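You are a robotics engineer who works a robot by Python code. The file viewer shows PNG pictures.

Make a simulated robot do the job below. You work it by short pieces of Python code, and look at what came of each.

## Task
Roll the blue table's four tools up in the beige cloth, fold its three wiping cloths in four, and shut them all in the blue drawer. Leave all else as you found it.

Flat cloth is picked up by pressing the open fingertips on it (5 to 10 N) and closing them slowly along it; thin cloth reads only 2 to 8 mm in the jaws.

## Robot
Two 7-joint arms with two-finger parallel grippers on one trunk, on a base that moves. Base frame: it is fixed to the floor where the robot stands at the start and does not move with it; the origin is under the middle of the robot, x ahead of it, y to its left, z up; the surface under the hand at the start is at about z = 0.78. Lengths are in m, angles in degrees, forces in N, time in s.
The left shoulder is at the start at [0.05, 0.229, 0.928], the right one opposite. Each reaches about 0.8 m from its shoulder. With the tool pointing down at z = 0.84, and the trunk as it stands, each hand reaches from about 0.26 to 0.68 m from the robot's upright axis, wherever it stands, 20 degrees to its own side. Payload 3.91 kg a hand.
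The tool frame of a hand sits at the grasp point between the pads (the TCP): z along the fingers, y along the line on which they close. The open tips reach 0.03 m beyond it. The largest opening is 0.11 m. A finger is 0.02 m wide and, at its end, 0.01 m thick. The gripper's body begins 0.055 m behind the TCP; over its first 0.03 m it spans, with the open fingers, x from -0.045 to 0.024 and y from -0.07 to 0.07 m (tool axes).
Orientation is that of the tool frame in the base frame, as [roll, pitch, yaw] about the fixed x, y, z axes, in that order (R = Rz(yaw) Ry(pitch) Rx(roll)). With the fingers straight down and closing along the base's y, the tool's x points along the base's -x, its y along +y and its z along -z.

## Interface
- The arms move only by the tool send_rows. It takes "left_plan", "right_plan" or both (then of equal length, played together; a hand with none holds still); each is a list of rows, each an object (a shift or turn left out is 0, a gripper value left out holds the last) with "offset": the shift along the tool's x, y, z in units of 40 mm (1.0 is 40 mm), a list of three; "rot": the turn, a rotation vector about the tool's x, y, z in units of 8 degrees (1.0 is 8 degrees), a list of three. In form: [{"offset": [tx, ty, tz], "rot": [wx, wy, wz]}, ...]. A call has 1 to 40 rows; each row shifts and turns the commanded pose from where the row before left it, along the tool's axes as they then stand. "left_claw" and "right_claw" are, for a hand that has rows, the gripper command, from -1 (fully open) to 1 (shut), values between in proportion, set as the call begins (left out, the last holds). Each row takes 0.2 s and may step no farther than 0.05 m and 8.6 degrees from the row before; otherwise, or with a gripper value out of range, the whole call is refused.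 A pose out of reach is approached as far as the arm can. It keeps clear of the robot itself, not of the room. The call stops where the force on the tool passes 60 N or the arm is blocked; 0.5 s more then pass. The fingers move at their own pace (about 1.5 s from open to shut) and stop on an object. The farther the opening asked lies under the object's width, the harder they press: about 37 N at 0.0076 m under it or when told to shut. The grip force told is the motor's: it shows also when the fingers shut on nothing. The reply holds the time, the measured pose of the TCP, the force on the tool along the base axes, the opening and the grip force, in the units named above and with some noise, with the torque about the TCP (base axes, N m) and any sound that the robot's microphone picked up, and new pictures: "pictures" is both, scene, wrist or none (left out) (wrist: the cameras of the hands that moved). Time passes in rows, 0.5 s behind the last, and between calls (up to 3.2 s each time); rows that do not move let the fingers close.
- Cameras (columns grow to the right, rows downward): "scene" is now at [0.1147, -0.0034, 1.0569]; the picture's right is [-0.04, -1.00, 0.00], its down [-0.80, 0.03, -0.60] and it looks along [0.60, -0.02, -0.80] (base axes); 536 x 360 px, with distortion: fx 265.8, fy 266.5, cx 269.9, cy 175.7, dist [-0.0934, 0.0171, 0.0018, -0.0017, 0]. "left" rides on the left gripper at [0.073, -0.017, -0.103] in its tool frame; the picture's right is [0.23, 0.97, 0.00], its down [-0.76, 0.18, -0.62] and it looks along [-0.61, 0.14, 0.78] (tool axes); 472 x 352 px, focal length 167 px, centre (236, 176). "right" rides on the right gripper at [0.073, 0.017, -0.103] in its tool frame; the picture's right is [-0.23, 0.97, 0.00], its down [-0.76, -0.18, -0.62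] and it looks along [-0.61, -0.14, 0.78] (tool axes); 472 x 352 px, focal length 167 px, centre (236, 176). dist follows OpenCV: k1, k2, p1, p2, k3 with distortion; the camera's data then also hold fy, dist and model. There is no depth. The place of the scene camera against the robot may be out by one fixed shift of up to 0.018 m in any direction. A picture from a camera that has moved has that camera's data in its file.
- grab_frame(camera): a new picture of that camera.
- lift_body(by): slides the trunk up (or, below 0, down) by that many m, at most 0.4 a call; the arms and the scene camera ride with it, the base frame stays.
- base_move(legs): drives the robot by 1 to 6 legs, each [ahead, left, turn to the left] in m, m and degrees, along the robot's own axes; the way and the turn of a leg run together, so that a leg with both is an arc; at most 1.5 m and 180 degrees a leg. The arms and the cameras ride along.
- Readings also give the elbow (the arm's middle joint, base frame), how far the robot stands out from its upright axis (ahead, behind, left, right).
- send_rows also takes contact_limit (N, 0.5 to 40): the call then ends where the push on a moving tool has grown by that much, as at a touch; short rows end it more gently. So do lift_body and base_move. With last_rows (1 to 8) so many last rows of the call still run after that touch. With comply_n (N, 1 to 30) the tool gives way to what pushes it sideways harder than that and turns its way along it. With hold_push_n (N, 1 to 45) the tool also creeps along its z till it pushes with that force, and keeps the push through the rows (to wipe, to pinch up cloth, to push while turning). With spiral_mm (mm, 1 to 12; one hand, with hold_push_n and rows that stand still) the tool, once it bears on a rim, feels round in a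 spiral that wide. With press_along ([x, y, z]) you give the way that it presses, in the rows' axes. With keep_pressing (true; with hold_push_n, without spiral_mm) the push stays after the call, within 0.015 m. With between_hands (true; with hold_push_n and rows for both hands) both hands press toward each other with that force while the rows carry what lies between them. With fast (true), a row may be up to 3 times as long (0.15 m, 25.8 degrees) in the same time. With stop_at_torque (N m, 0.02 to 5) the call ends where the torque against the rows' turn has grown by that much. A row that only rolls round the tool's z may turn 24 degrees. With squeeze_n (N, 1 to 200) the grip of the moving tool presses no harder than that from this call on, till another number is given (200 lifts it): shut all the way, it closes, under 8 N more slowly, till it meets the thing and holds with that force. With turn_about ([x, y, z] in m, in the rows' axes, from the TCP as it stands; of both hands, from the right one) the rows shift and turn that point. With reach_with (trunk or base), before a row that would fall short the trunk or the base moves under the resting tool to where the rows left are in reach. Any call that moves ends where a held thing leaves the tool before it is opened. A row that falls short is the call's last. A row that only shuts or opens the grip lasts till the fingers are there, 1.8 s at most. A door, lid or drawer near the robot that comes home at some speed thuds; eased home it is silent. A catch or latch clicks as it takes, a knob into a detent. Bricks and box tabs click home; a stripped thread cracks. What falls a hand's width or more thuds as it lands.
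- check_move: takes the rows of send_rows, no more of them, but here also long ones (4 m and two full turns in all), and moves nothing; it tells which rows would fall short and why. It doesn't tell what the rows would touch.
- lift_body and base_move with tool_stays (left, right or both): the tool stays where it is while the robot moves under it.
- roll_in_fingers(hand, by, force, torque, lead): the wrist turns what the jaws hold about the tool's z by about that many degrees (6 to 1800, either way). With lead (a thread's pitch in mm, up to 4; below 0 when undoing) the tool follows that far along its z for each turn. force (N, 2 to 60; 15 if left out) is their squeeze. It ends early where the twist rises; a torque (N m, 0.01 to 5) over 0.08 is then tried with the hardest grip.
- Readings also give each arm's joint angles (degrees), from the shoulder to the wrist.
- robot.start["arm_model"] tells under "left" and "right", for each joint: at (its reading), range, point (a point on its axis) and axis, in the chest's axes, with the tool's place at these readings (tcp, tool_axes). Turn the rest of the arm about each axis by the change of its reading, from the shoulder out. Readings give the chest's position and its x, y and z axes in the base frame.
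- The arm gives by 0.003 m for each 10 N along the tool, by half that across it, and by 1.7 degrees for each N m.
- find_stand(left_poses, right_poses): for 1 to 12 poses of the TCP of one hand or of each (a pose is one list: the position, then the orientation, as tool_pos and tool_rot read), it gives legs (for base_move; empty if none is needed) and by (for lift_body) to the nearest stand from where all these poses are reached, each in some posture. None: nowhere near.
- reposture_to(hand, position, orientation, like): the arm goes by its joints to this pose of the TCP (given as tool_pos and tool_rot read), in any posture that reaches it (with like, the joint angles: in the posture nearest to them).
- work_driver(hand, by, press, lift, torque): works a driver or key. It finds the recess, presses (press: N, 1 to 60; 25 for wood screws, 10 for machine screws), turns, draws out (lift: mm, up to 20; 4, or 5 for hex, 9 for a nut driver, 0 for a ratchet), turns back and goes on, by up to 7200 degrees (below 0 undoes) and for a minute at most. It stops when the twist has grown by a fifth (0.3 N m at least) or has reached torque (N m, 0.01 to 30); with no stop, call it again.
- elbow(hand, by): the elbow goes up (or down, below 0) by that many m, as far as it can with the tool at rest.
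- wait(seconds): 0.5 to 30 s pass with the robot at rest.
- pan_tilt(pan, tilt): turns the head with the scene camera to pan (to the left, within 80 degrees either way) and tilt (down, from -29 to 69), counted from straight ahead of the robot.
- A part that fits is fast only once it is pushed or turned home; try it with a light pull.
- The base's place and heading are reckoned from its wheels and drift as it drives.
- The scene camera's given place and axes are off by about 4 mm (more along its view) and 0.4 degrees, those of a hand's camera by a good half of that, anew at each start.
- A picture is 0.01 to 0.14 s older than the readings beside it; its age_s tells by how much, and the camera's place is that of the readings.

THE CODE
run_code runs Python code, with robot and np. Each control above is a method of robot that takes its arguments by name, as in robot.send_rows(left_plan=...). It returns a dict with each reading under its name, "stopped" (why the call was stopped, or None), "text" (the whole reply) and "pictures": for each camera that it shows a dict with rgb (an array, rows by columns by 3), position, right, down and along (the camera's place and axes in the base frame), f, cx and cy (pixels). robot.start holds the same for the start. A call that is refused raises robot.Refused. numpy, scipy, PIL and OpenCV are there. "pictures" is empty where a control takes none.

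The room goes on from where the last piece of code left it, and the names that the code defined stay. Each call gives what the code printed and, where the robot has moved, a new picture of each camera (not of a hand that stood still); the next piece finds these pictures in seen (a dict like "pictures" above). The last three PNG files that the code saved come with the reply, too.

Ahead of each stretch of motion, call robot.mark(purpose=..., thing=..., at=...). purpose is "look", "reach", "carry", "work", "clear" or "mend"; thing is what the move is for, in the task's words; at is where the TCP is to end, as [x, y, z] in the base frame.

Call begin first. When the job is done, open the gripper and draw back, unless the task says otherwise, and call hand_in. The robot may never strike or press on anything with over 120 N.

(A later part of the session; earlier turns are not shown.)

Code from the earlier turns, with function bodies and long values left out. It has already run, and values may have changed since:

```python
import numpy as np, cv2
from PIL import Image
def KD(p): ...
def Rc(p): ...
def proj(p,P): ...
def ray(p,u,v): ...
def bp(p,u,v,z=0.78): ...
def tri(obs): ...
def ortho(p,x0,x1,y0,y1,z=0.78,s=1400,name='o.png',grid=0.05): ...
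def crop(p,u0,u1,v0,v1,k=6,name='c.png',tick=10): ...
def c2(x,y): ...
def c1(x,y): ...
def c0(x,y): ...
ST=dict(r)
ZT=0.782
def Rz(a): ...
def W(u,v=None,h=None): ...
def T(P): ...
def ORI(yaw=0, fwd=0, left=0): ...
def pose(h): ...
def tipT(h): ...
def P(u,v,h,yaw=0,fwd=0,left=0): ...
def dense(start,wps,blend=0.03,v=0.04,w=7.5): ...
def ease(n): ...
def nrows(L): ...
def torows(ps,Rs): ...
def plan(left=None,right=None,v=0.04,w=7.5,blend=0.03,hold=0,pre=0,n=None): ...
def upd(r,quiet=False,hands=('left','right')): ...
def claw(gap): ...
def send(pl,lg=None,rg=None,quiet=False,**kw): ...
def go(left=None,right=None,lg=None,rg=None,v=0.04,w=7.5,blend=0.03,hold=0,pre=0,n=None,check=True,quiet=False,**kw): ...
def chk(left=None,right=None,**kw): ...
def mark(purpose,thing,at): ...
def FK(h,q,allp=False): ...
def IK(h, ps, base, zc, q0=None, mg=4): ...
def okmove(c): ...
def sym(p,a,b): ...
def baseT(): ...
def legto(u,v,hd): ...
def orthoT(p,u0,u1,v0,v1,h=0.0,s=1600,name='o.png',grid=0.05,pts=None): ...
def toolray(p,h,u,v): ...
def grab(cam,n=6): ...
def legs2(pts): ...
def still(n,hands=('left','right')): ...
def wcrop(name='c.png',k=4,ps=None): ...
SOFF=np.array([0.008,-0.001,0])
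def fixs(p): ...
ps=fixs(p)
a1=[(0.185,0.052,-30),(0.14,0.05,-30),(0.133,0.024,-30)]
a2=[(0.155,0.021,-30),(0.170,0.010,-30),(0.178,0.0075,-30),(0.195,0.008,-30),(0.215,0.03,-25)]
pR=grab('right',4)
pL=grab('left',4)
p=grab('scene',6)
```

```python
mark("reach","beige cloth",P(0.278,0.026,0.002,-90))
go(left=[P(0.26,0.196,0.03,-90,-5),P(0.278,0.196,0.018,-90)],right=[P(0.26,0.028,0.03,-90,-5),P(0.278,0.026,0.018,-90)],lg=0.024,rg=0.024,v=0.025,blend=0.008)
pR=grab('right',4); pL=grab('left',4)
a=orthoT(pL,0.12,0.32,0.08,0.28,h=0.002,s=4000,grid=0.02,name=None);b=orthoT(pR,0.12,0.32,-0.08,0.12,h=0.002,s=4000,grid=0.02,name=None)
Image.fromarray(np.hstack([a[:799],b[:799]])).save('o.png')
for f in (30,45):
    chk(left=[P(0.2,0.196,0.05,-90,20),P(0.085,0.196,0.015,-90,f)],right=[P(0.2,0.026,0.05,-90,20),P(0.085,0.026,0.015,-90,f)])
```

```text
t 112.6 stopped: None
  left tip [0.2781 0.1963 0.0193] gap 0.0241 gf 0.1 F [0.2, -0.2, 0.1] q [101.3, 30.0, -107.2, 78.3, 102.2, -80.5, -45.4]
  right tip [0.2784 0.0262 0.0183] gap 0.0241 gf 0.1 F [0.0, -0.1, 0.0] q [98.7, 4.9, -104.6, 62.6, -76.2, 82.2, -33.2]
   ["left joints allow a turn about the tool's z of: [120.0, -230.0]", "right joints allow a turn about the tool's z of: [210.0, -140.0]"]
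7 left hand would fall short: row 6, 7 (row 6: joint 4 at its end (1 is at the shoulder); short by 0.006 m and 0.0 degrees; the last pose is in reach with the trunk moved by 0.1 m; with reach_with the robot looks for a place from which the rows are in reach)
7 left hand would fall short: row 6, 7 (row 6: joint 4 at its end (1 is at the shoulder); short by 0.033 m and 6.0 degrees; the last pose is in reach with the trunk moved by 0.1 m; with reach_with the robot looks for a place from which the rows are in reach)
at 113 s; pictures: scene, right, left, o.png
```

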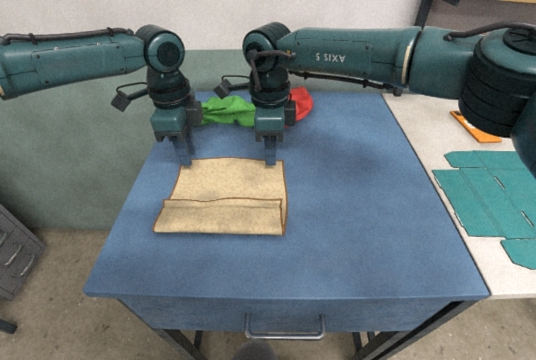

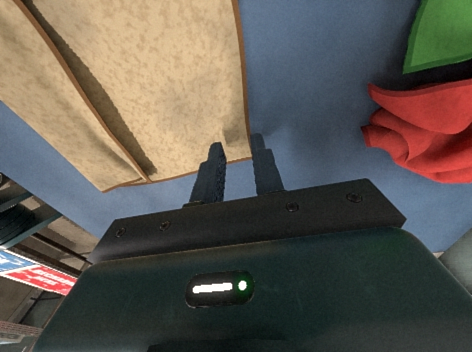

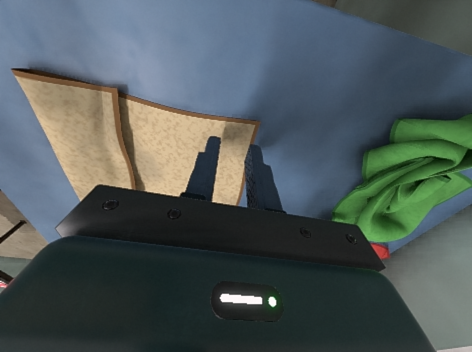

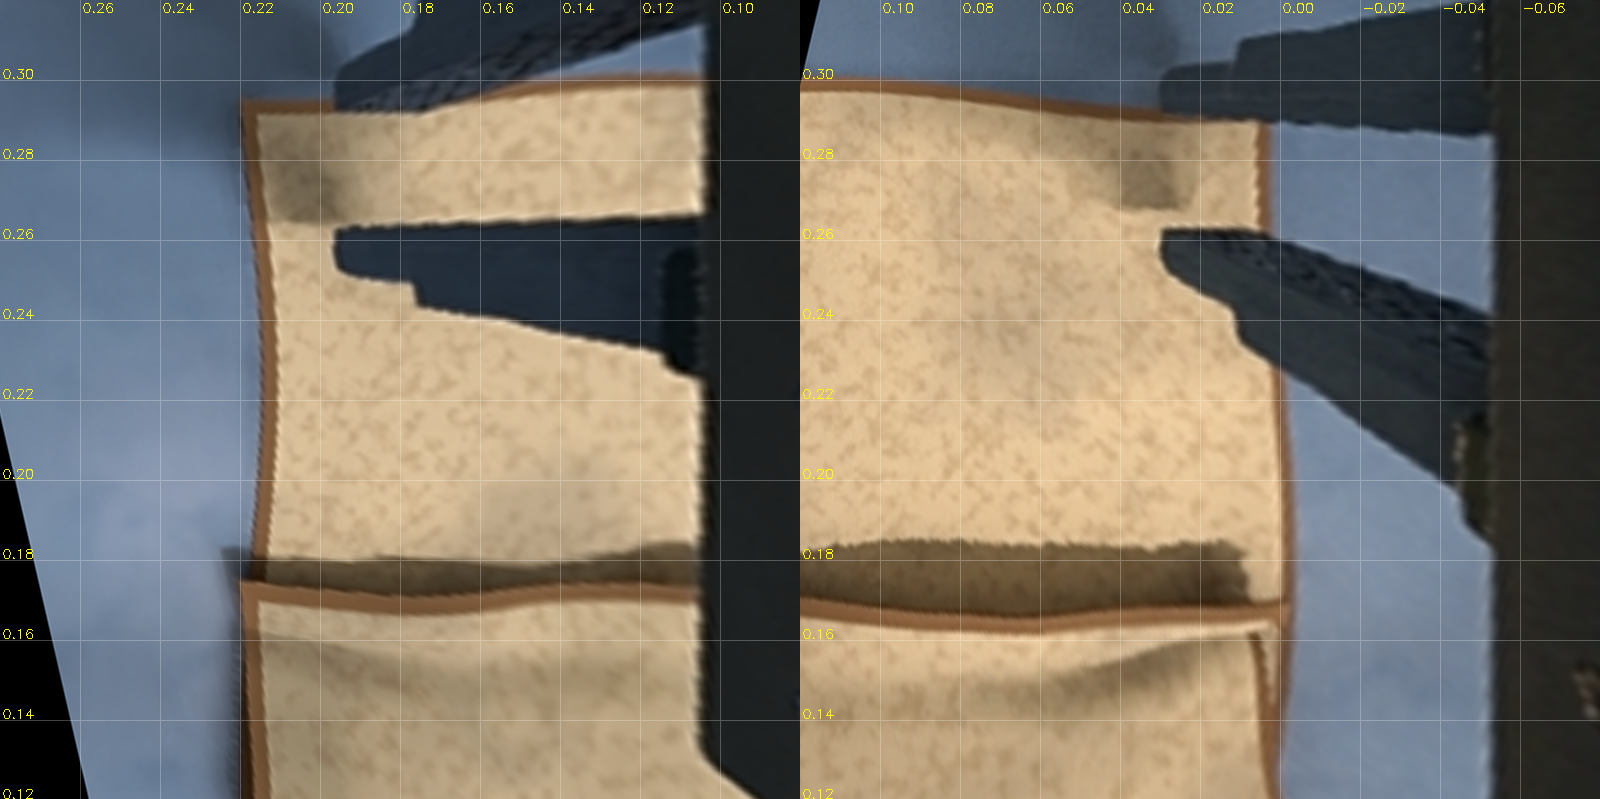

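```python
go(left=[P(0.279,0.196,0.002,-90)],right=[P(0.277,0.026,0.003,-90)],v=0.008,quiet=True)
mark("work","beige cloth",P(0.11,0.026,0.02,-90,25))
send(still(3),hold_push_n=7,quiet=True)
send(still(5),lg=0,rg=0,hold_push_n=7,squeeze_n=7.5)
send(still(1),lg=0,rg=0,squeeze_n=20,quiet=True)
arc=[(0.277,0.012,3),(0.262,0.038,8),(0.225,0.058,14),(0.17,0.058,20),(0.135,0.046,24)]
go(left=[P(u+0.002,0.196,h-0.001,-90,f) for u,h,f in arc],right=[P(u,0.026,h,-90,f) for u,h,f in arc],v=0.015,w=4,blend=0.006)
pR=grab('right',4); pL=grab('left',4); p=grab('scene',6)
def wfull(name='c.png',k=2.2,ps=None,rows=(0,250)):
    ims=[cv2.resize(p['rgb'][rows[0]:rows[1],40:440],None,fx=k,fy=k,interpolation=cv2.INTER_CUBIC) for p in (ps or (pL,pR))]
    Image.fromarray(np.hstack(ims)).save(name)
wfull()
```

```text
t 117.1 stopped: None
  left tip [0.2793 0.1951 0.001 ] gap 0.0022 gf 12.9 F [0.1, -0.2, 6.7] q [99.2, 29.4, -107.4, 77.7, 100.5, -79.1, -44.8]
  right tip [0.2762 0.0267 0.0009] gap 0.0025 gf 8.6 F [-0.6, -0.4, 7.1] q [97.0, 5.3, -105.0, 63.4, -77.2, 80.2, -33.0]
   ["left joints allow a turn about the tool's z of: [120.0, -220.0]", "right joints allow a turn about the tool's z of: [210.0, -140.0]"]
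t 120.9 stopped: None
  left tip [0.1361 0.1966 0.041 ] gap 0.0022 gf 19.1 F [-0.3, -3.8, -0.1] q [111.1, 51.3, -110.8, 135.0, 72.1, -74.5, -4.6]
  right tip [0.1356 0.0262 0.044 ] gap 0.0022 gf 17.7 F [0.9, 3.1, -0.2] q [113.3, 13.2, -108.4, 118.1, -99.0, 74.0, 17.1]
   ["left joints allow a turn about the tool's z of: [170.0, -180.0]", "right joints allow a turn about the tool's z of: [160.0, -190.0]"]
at 121 s; pictures: scene, right, left, c.png
```

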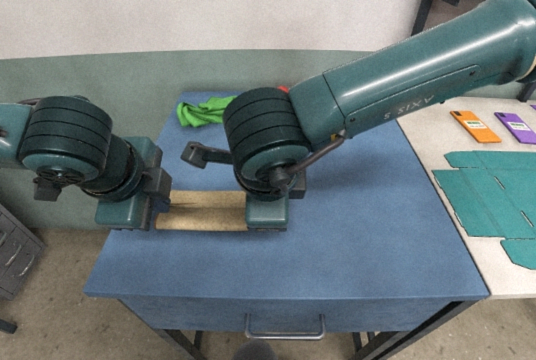

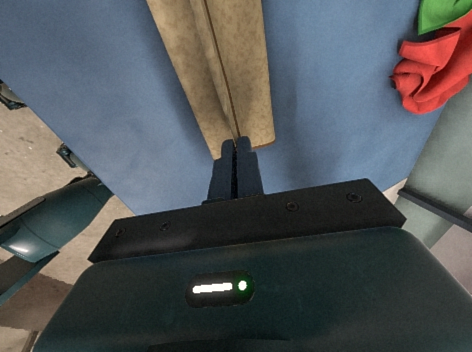

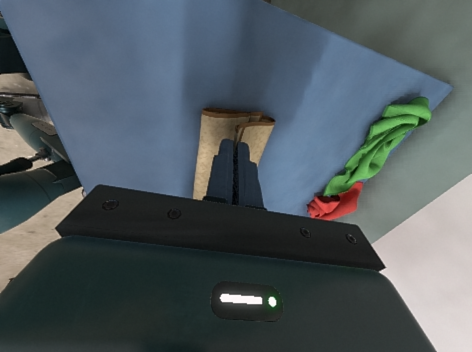

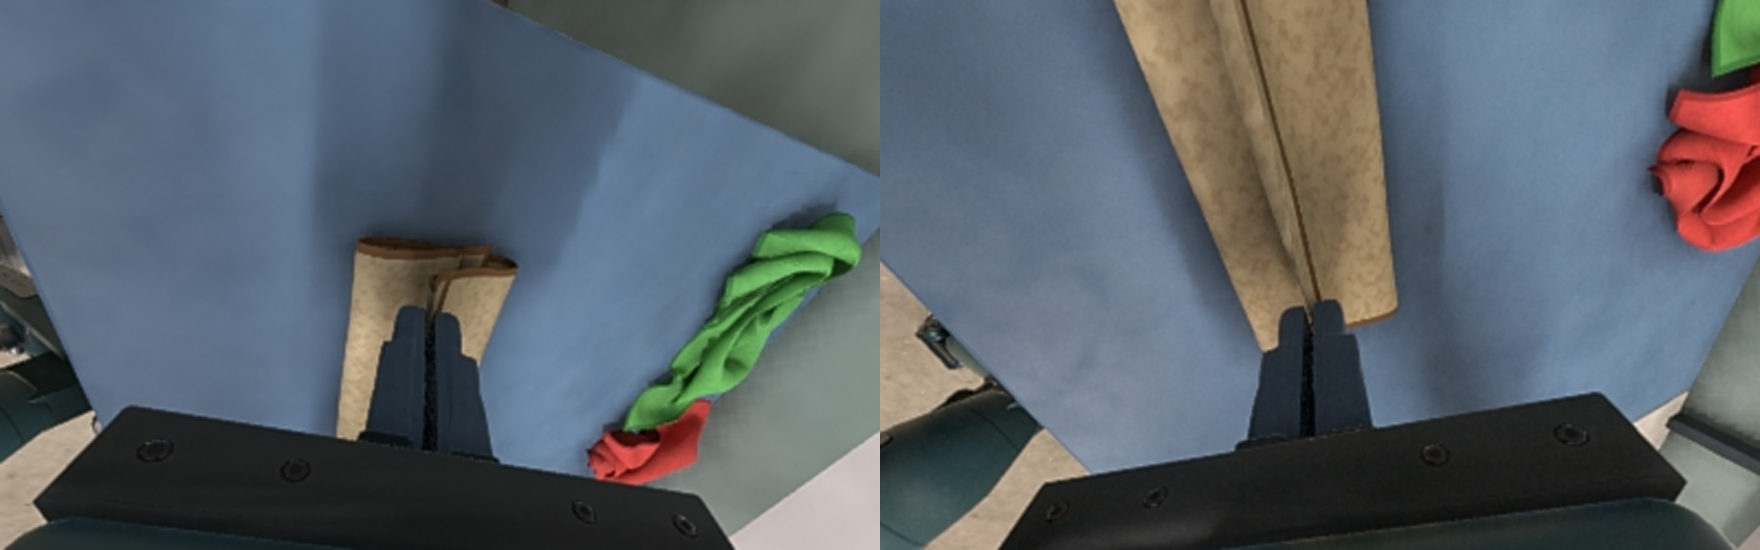

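```python
for nm,(a,b),h in (('near',(358,243),0.008),('hem',(488,250),0.012),('loop',(516,268),0.02)):
    print(nm,T(bp(pL,40+a/2.2,b/2.2,ZT+h)))
arc=[(0.112,0.036,20),(0.095,0.027,16)]
go(left=[P(u+0.001,0.195,h,-90,f) for u,h,f in arc],right=[P(u,0.027,h,-90,f) for u,h,f in arc],v=0.010,w=4,blend=0.004)
pR=grab('right',4); pL=grab('left',4)
wcrop(k=4)
a=orthoT(pL,0.03,0.23,0.08,0.28,h=0.01,s=4000,grid=0.02,name=None);b=orthoT(pR,0.03,0.23,-0.08,0.12,h=0.01,s=4000,grid=0.02,name=None)
Image.fromarray(np.hstack([a[:799],b[:799]])).save('o.png')
```

```text
near [0.1123 0.2171 0.008 ]
hem [0.1723 0.2204 0.012 ]
loop [0.1852 0.216  0.02  ]
t 122.6 stopped: None
  left tip [0.0959 0.1952 0.0269] gap 0.0022 gf 19.4 F [0.1, -1.6, 0.0] q [110.0, 51.2, -110.2, 137.2, 79.2, -76.5, -4.5]
  right tip [0.0952 0.0266 0.0266] gap 0.0022 gf 17.6 F [0.1, 0.6, 0.0] q [110.9, 12.6, -107.0, 120.2, -94.1, 74.5, 18.5]
   ["left joints allow a turn about the tool's z of: [170.0, -180.0]", "right joints allow a turn about the tool's z of: [150.0, -190.0]"]
at 123 s; pictures: scene, right, left, c.png, o.png
```

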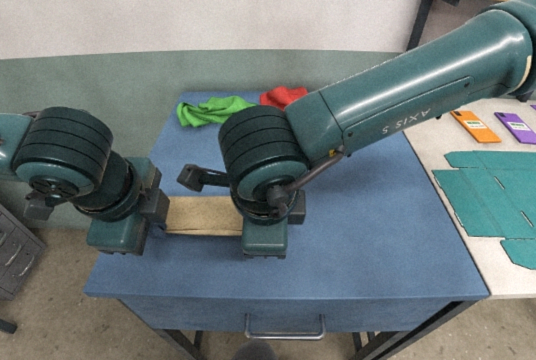

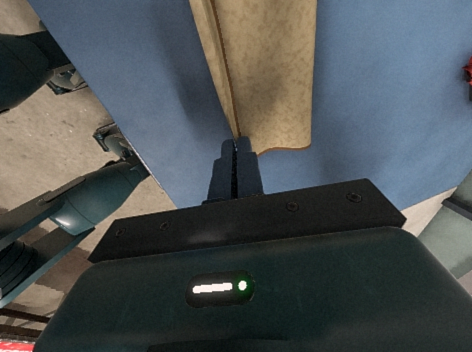

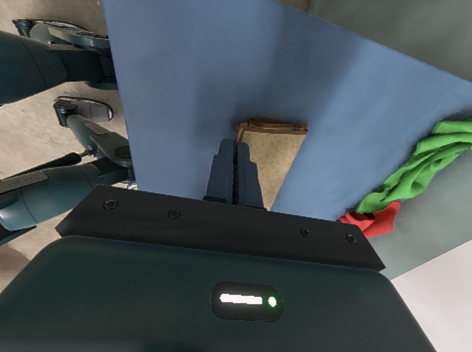

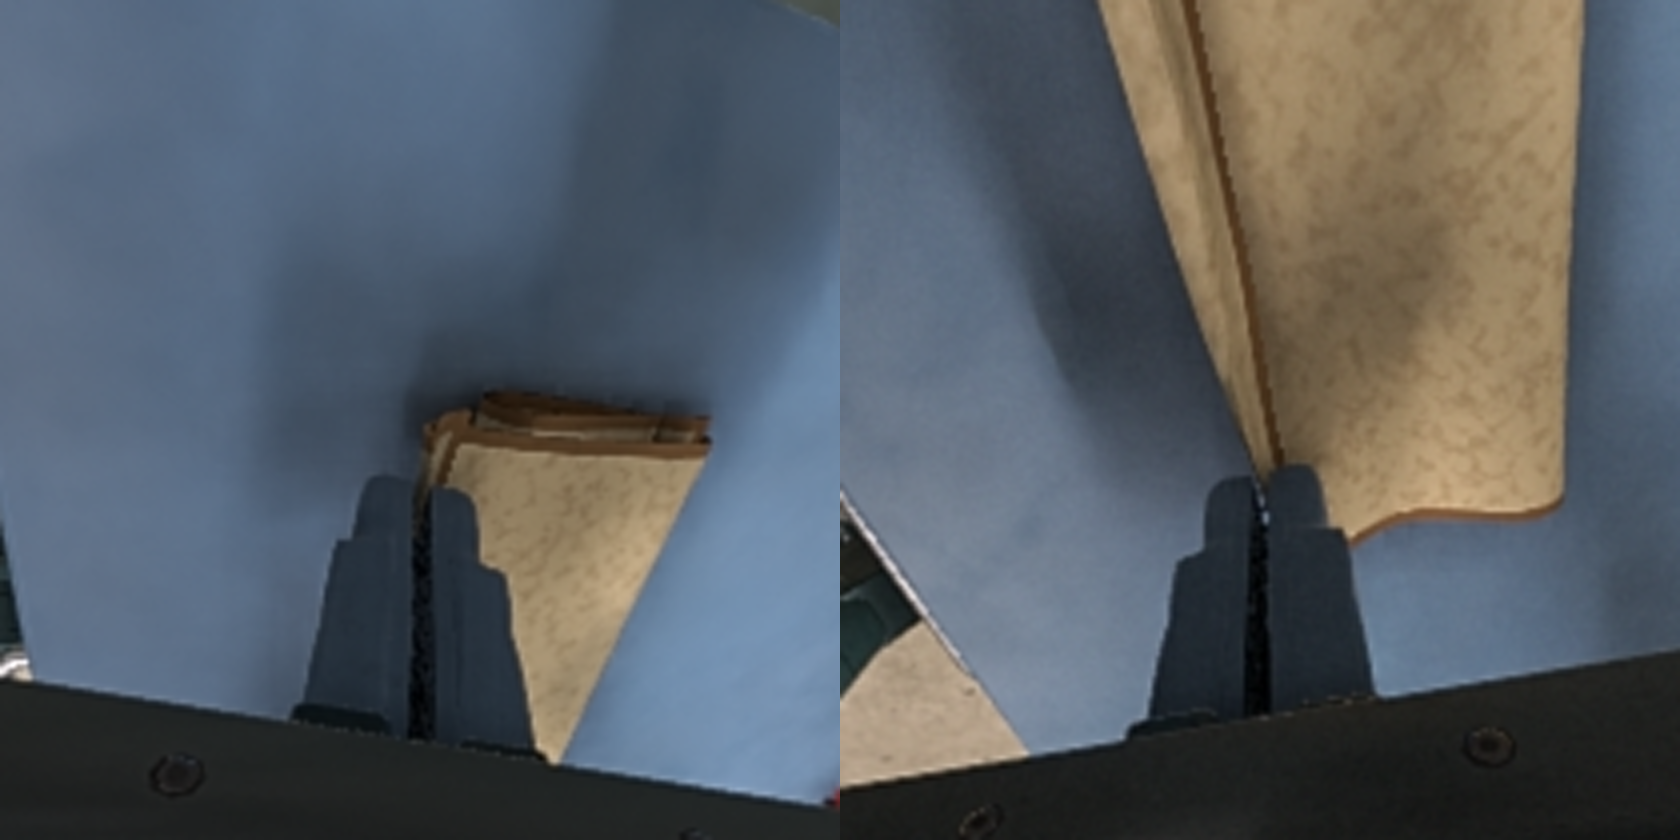

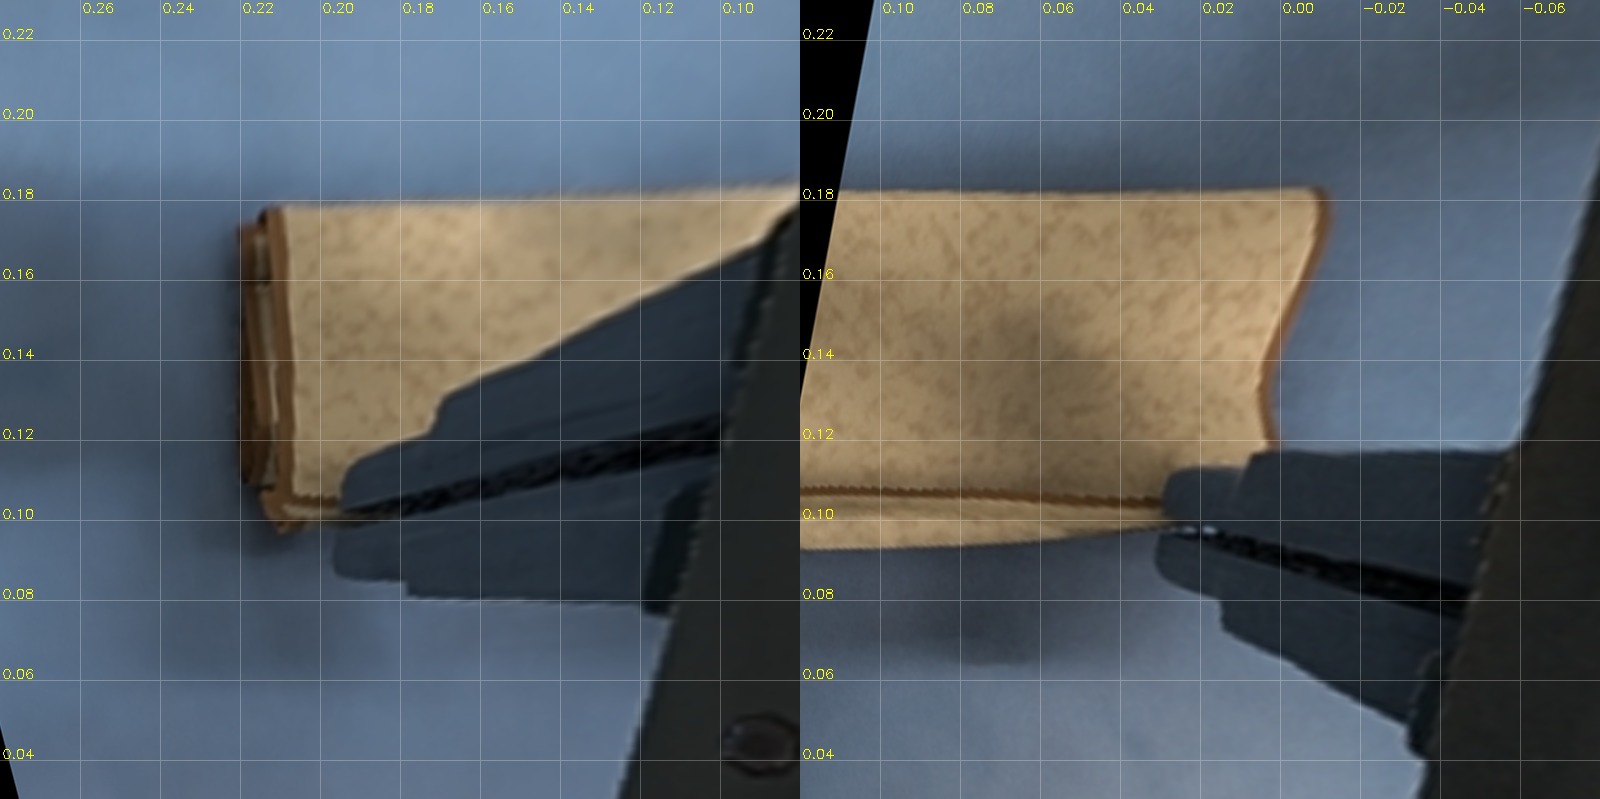

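```python
arc=[(0.086,0.02,15),(0.078,0.014,14)]
go(left=[P(u+0.001,0.195,h,-90,f) for u,h,f in arc],right=[P(u,0.027,h,-90,f) for u,h,f in arc],v=0.006,w=4,blend=0.002)
pR=grab('right',4); pL=grab('left',4)
crop(pL,190,340,90,190,10,'c.png')
a=orthoT(pL,0.03,0.23,0.08,0.28,h=0.01,s=4000,grid=0.02,name=None);b=orthoT(pR,0.03,0.23,-0.08,0.12,h=0.01,s=4000,grid=0.02,name=None)
Image.fromarray(np.hstack([a[:799],b[:799]])).save('o.png')
```

```text
t 124.1 stopped: None
  left tip [0.0798 0.1952 0.0135] gap 0.0022 gf 19.9 F [0.2, -1.0, -0.3] q [108.3, 51.6, -111.0, 139.1, 78.2, -76.3, -2.7]
  right tip [0.0776 0.0277 0.0141] gap 0.0022 gf 17.6 F [-0.4, 0.2, -0.2] q [109.3, 11.9, -107.2, 121.3, -93.7, 73.9, 20.2]
   ["left joints allow a turn about the tool's z of: [170.0, -170.0]", "right joints allow a turn about the tool's z of: [150.0, -190.0]"]
at 124 s; pictures: scene, right, left, c.png, o.png
```

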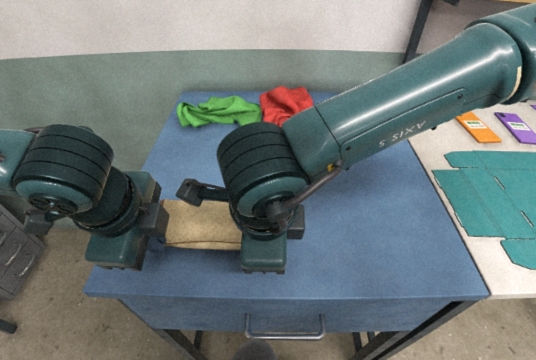

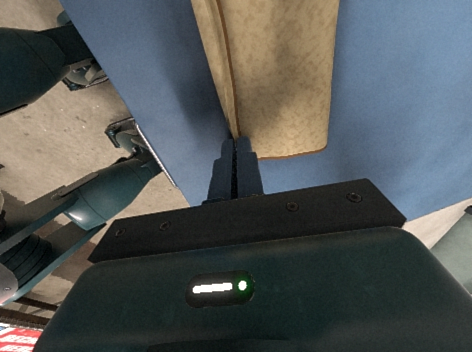

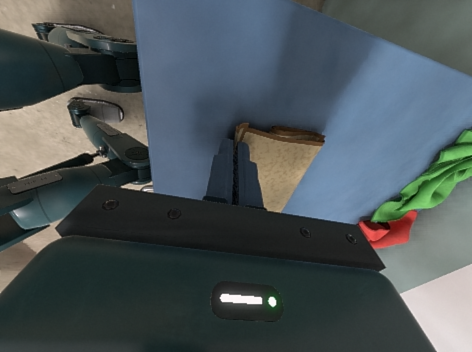

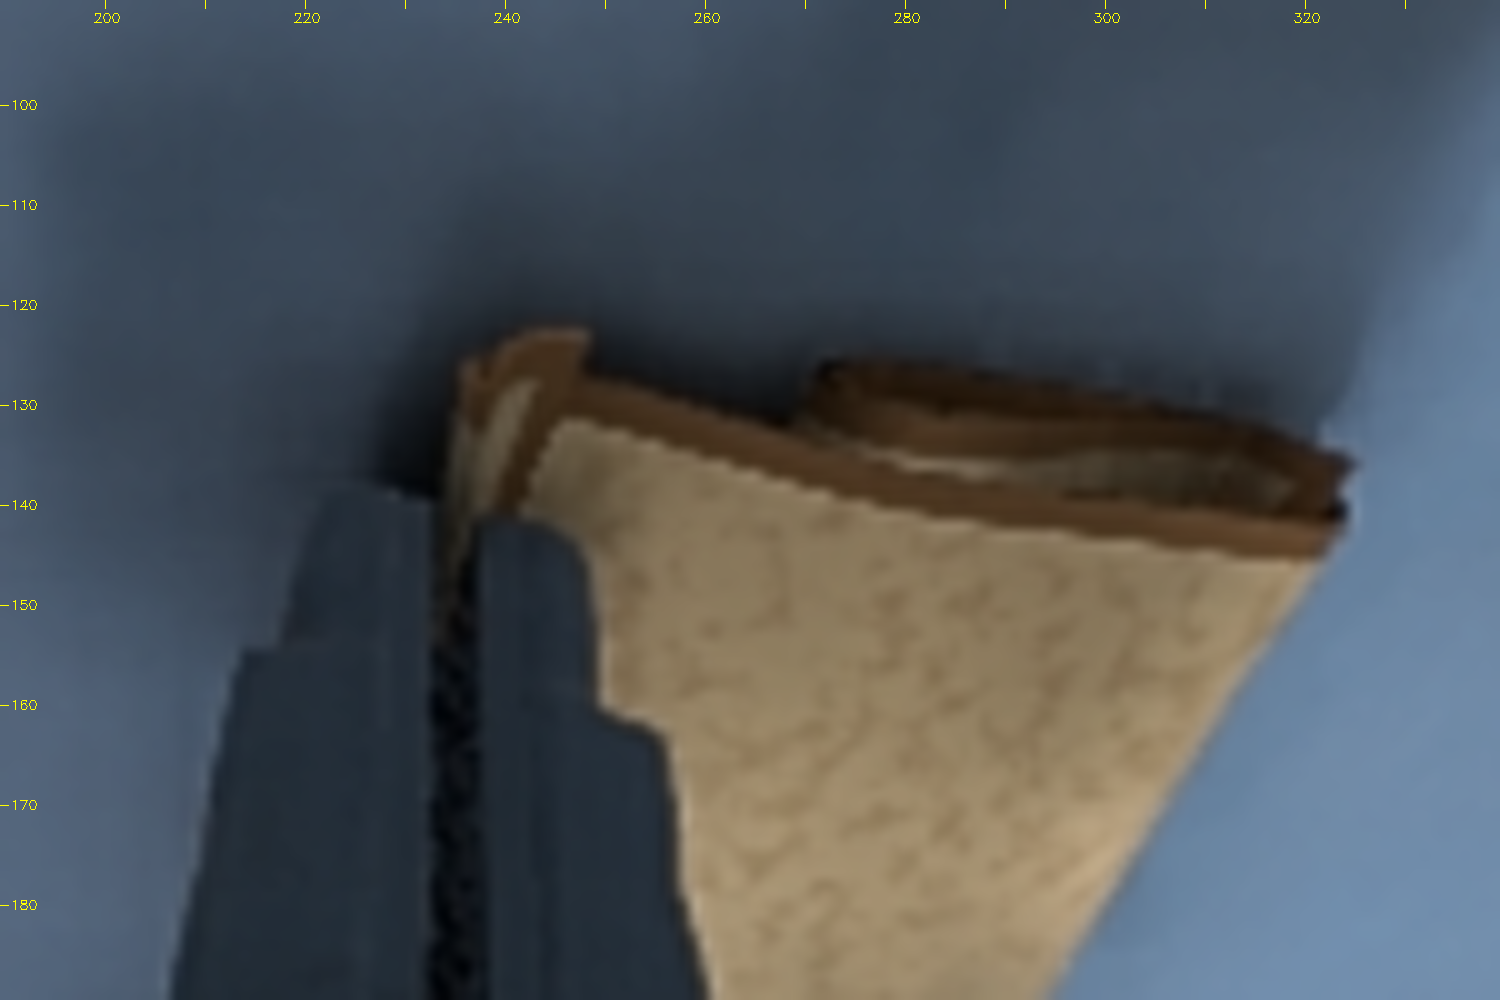

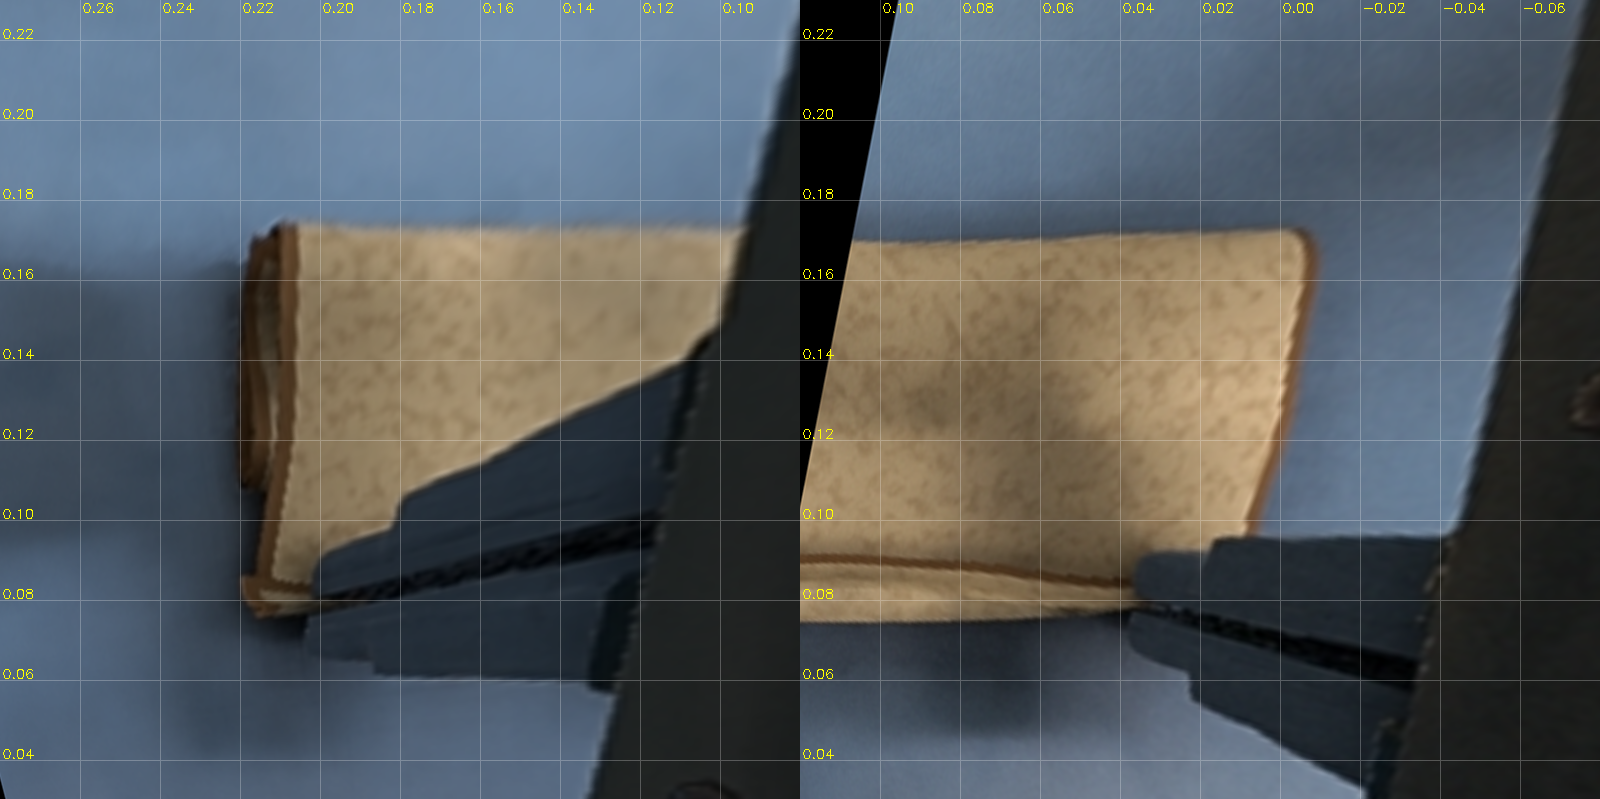

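```python
go(left=[P(0.074,0.195,0.008,-90,8)],right=[P(0.073,0.027,0.009,-90,8)],v=0.005,w=3,quiet=True)
mark("clear","beige cloth",P(0.03,0.027,0.03,-90,-8))
go(left=[P(0.074,0.195,0.006,-90,-4)],right=[P(0.073,0.027,0.007,-90,-4)],lg=0.03,rg=0.03,n=3,quiet=True)
a=[(0.05,0.0055,-8),(0.022,0.005,-8),(0.018,0.03,-8)]
go(left=[P(u,0.195,h,-90,f) for u,h,f in a],right=[P(u,0.027,h+0.001,-90,f) for u,h,f in a],v=0.01,blend=0.003)
pR=grab('right',4); pL=grab('left',4)
wfull()
```

```text
t 128.8 stopped: None
  left tip [0.0175 0.1951 0.0302] gap 0.0302 gf 0.1 F [-0.1, -0.1, -0.1] q [110.0, 51.1, -108.2, 134.9, 104.8, -81.1, -11.4]
  right tip [0.0183 0.0271 0.0305] gap 0.0302 gf 0.0 F [0.1, -0.2, 0.3] q [105.7, 14.8, -101.1, 117.6, -71.7, 75.8, 9.6]
   ["left joints allow a turn about the tool's z of: [160.0, -200.0]", "right joints allow a turn about the tool's z of: [220.0, -180.0]"]
at 129 s; pictures: scene, right, left, c.png
```

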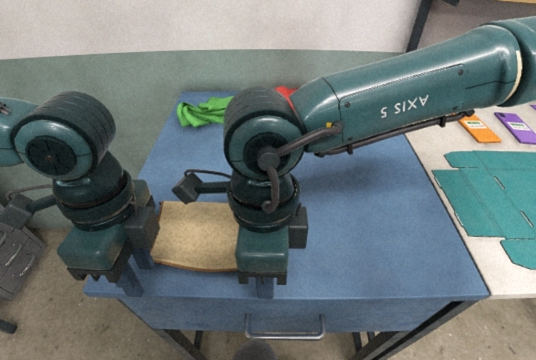

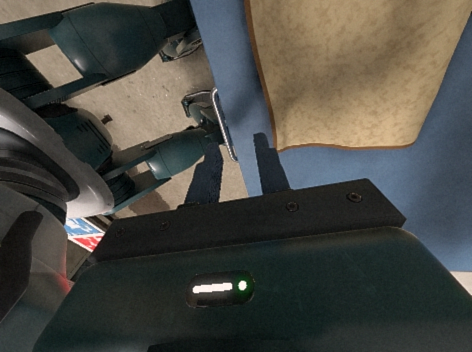

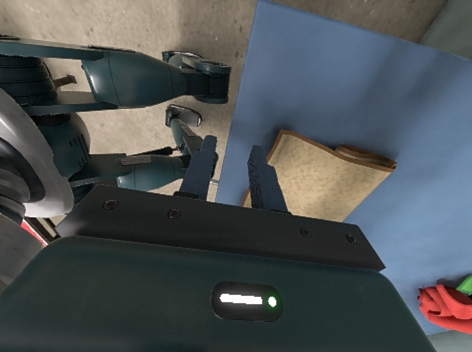

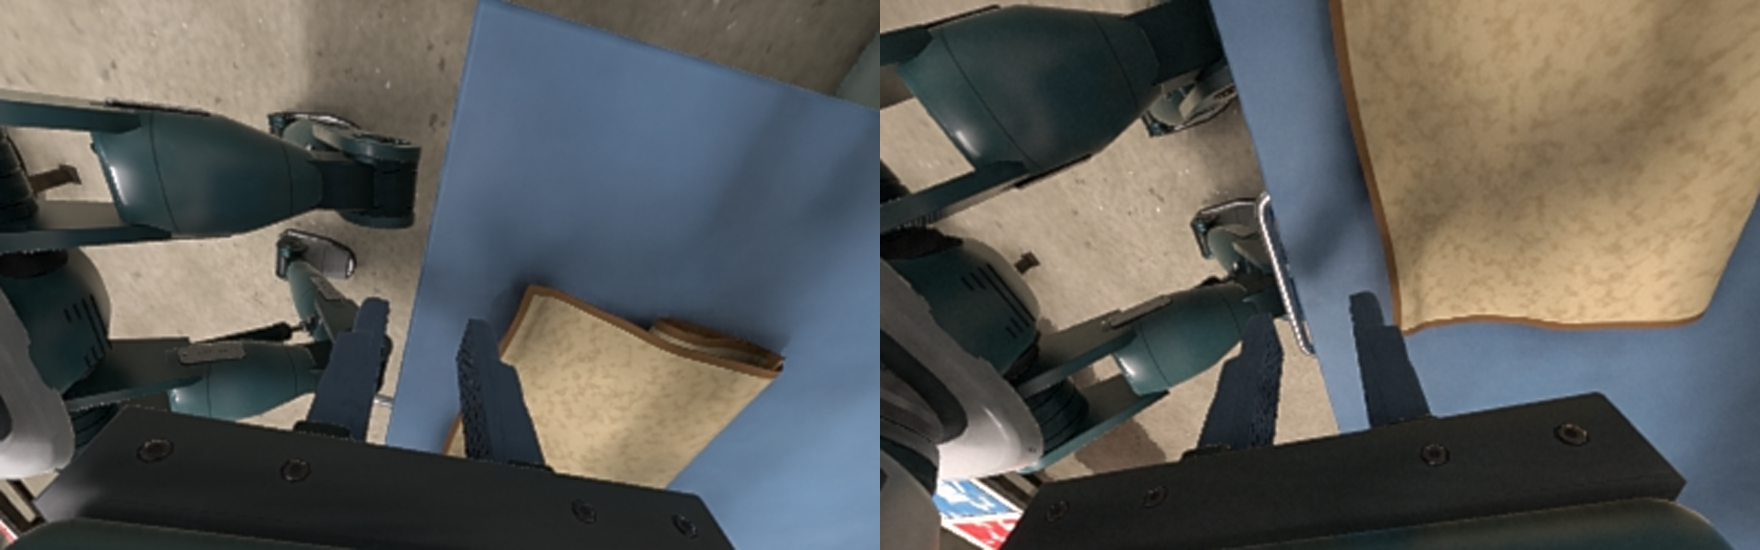

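```python
a=orthoT(pL,0.0,0.2,0.08,0.28,h=0.008,s=4000,grid=0.02,name=None);b=orthoT(pR,0.0,0.2,-0.08,0.12,h=0.008,s=4000,grid=0.02,name=None)
Image.fromarray(np.hstack([a[:799],b[:799]])).save('o.png')
mark("reach","tool roll",P(0.136,0.113,0.005,-90))
go(left=[P(0.04,0.27,0.07,-85),P(0.10,0.36,0.10,-70)],right=[P(0.05,0.04,0.05,-90),P(0.13,0.108,0.05,-90),P(0.136,0.113,0.035,-90)],rg=0.082,blend=0.015,v=0.03)
pR=grab('right',4); p=grab('scene',6)
orthoT(pR,0.03,0.23,0.0,0.25,h=0.01,s=4000,grid=0.02,name='o2.png');
```

```text
t 131.0 stopped: None
  left tip [0.0999 0.3605 0.0999] gap 0.0302 gf 0.0 F [-0.1, -0.2, -0.1] q [119.2, 74.5, -106.1, 117.6, 102.9, -97.5, -28.2]
  right tip [0.1368 0.1132 0.0348] gap 0.0824 gf 0.0 F [-0.1, 0.1, -0.2] q [103.5, -0.4, -101.1, 86.1, -75.4, 79.9, -4.8]
   ["left joints allow a turn about the tool's z of: [140.0, -200.0]", "right joints allow a turn about the tool's z of: [200.0, -160.0]"]
at 131 s; pictures: scene, right, left, o.png, o2.png
```

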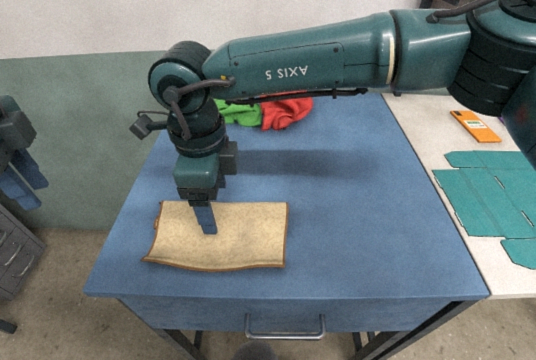

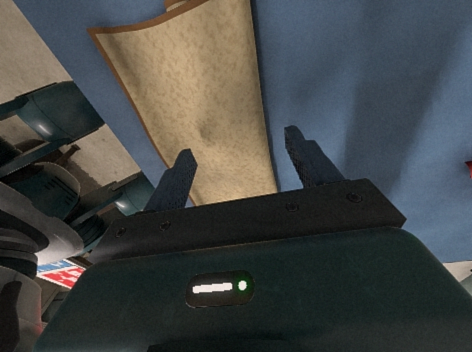

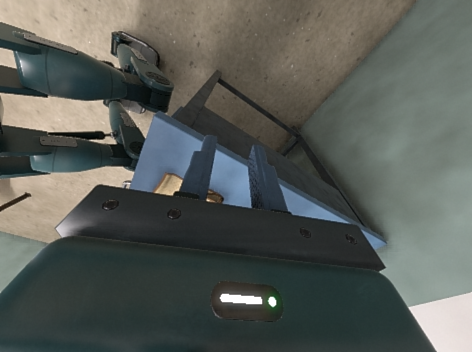

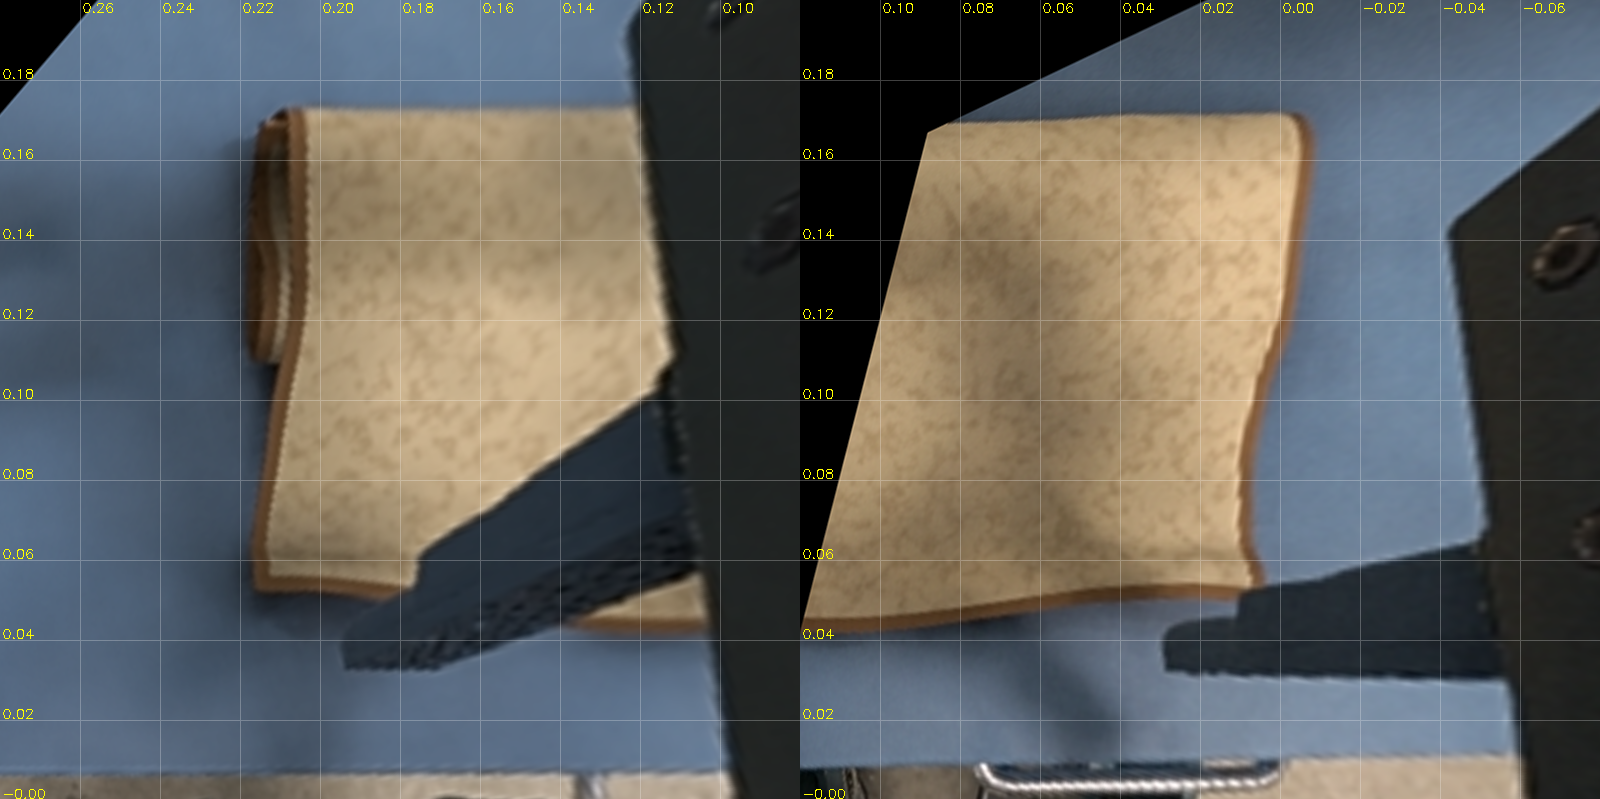

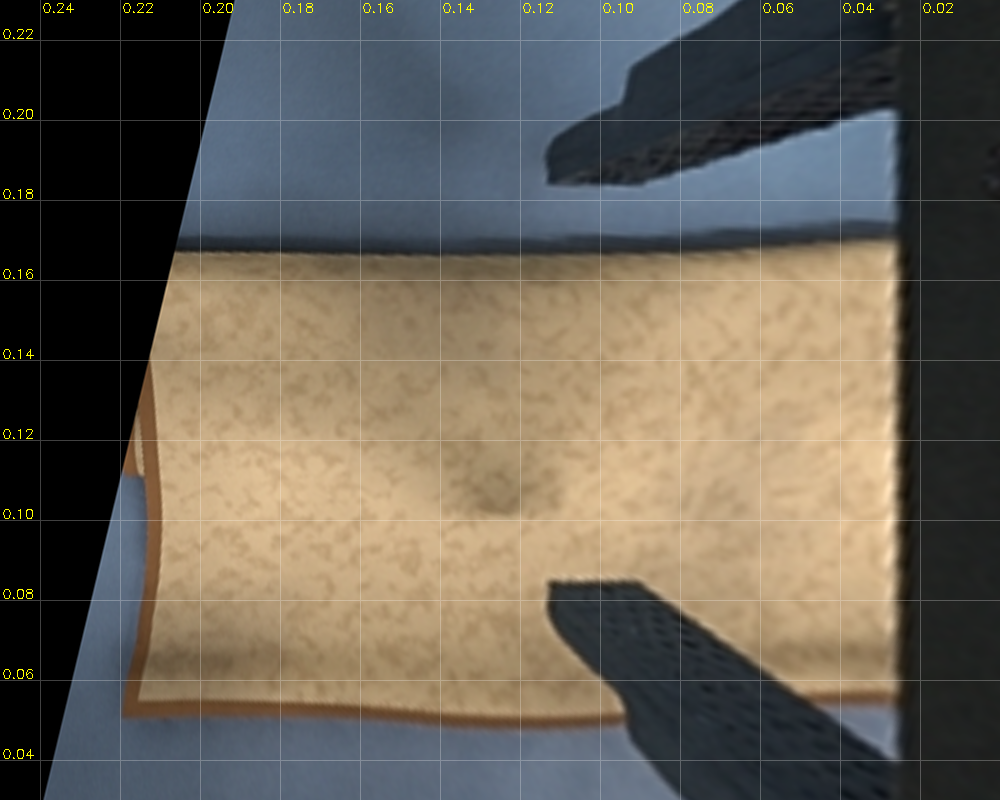

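```python
go(right=[P(0.139,0.113,0.004,-90)],v=0.01,quiet=True)
go(right=[P(0.139,0.113,0.004,-90)],rg=0.03,n=3,hold=2,squeeze_n=7.5)
mark("carry","tool roll",P(0.17,-0.25,0.006,0))
go(right=[P(0.141,0.113,0.025,-90)],v=0.008)
pR=grab('right',4); p=grab('scene',6); pL=grab('left',4)
crop(p,110,330,150,300,7,'c2.png'); crop(pL,120,260,140,230,10,'c.png')
```

```text
t 133.8 stopped: None
  right tip [0.1403 0.113  0.0045] gap 0.0619 gf 0.0 F [-0.3, -0.1, -0.5] q [100.6, -0.9, -103.5, 85.7, -78.2, 77.2, -5.1]
   ["right joints allow a turn about the tool's z of: [200.0, -160.0]"]
t 135.5 stopped: None
  right tip [0.1409 0.1126 0.025 ] gap 0.036 gf 0.1 F [-0.1, 0.3, 0.1] q [102.4, -0.7, -101.9, 85.4, -76.5, 79.4, -5.2]
   ["right joints allow a turn about the tool's z of: [200.0, -160.0]"]
at 136 s; pictures: scene, right, c2.png, c.png
```

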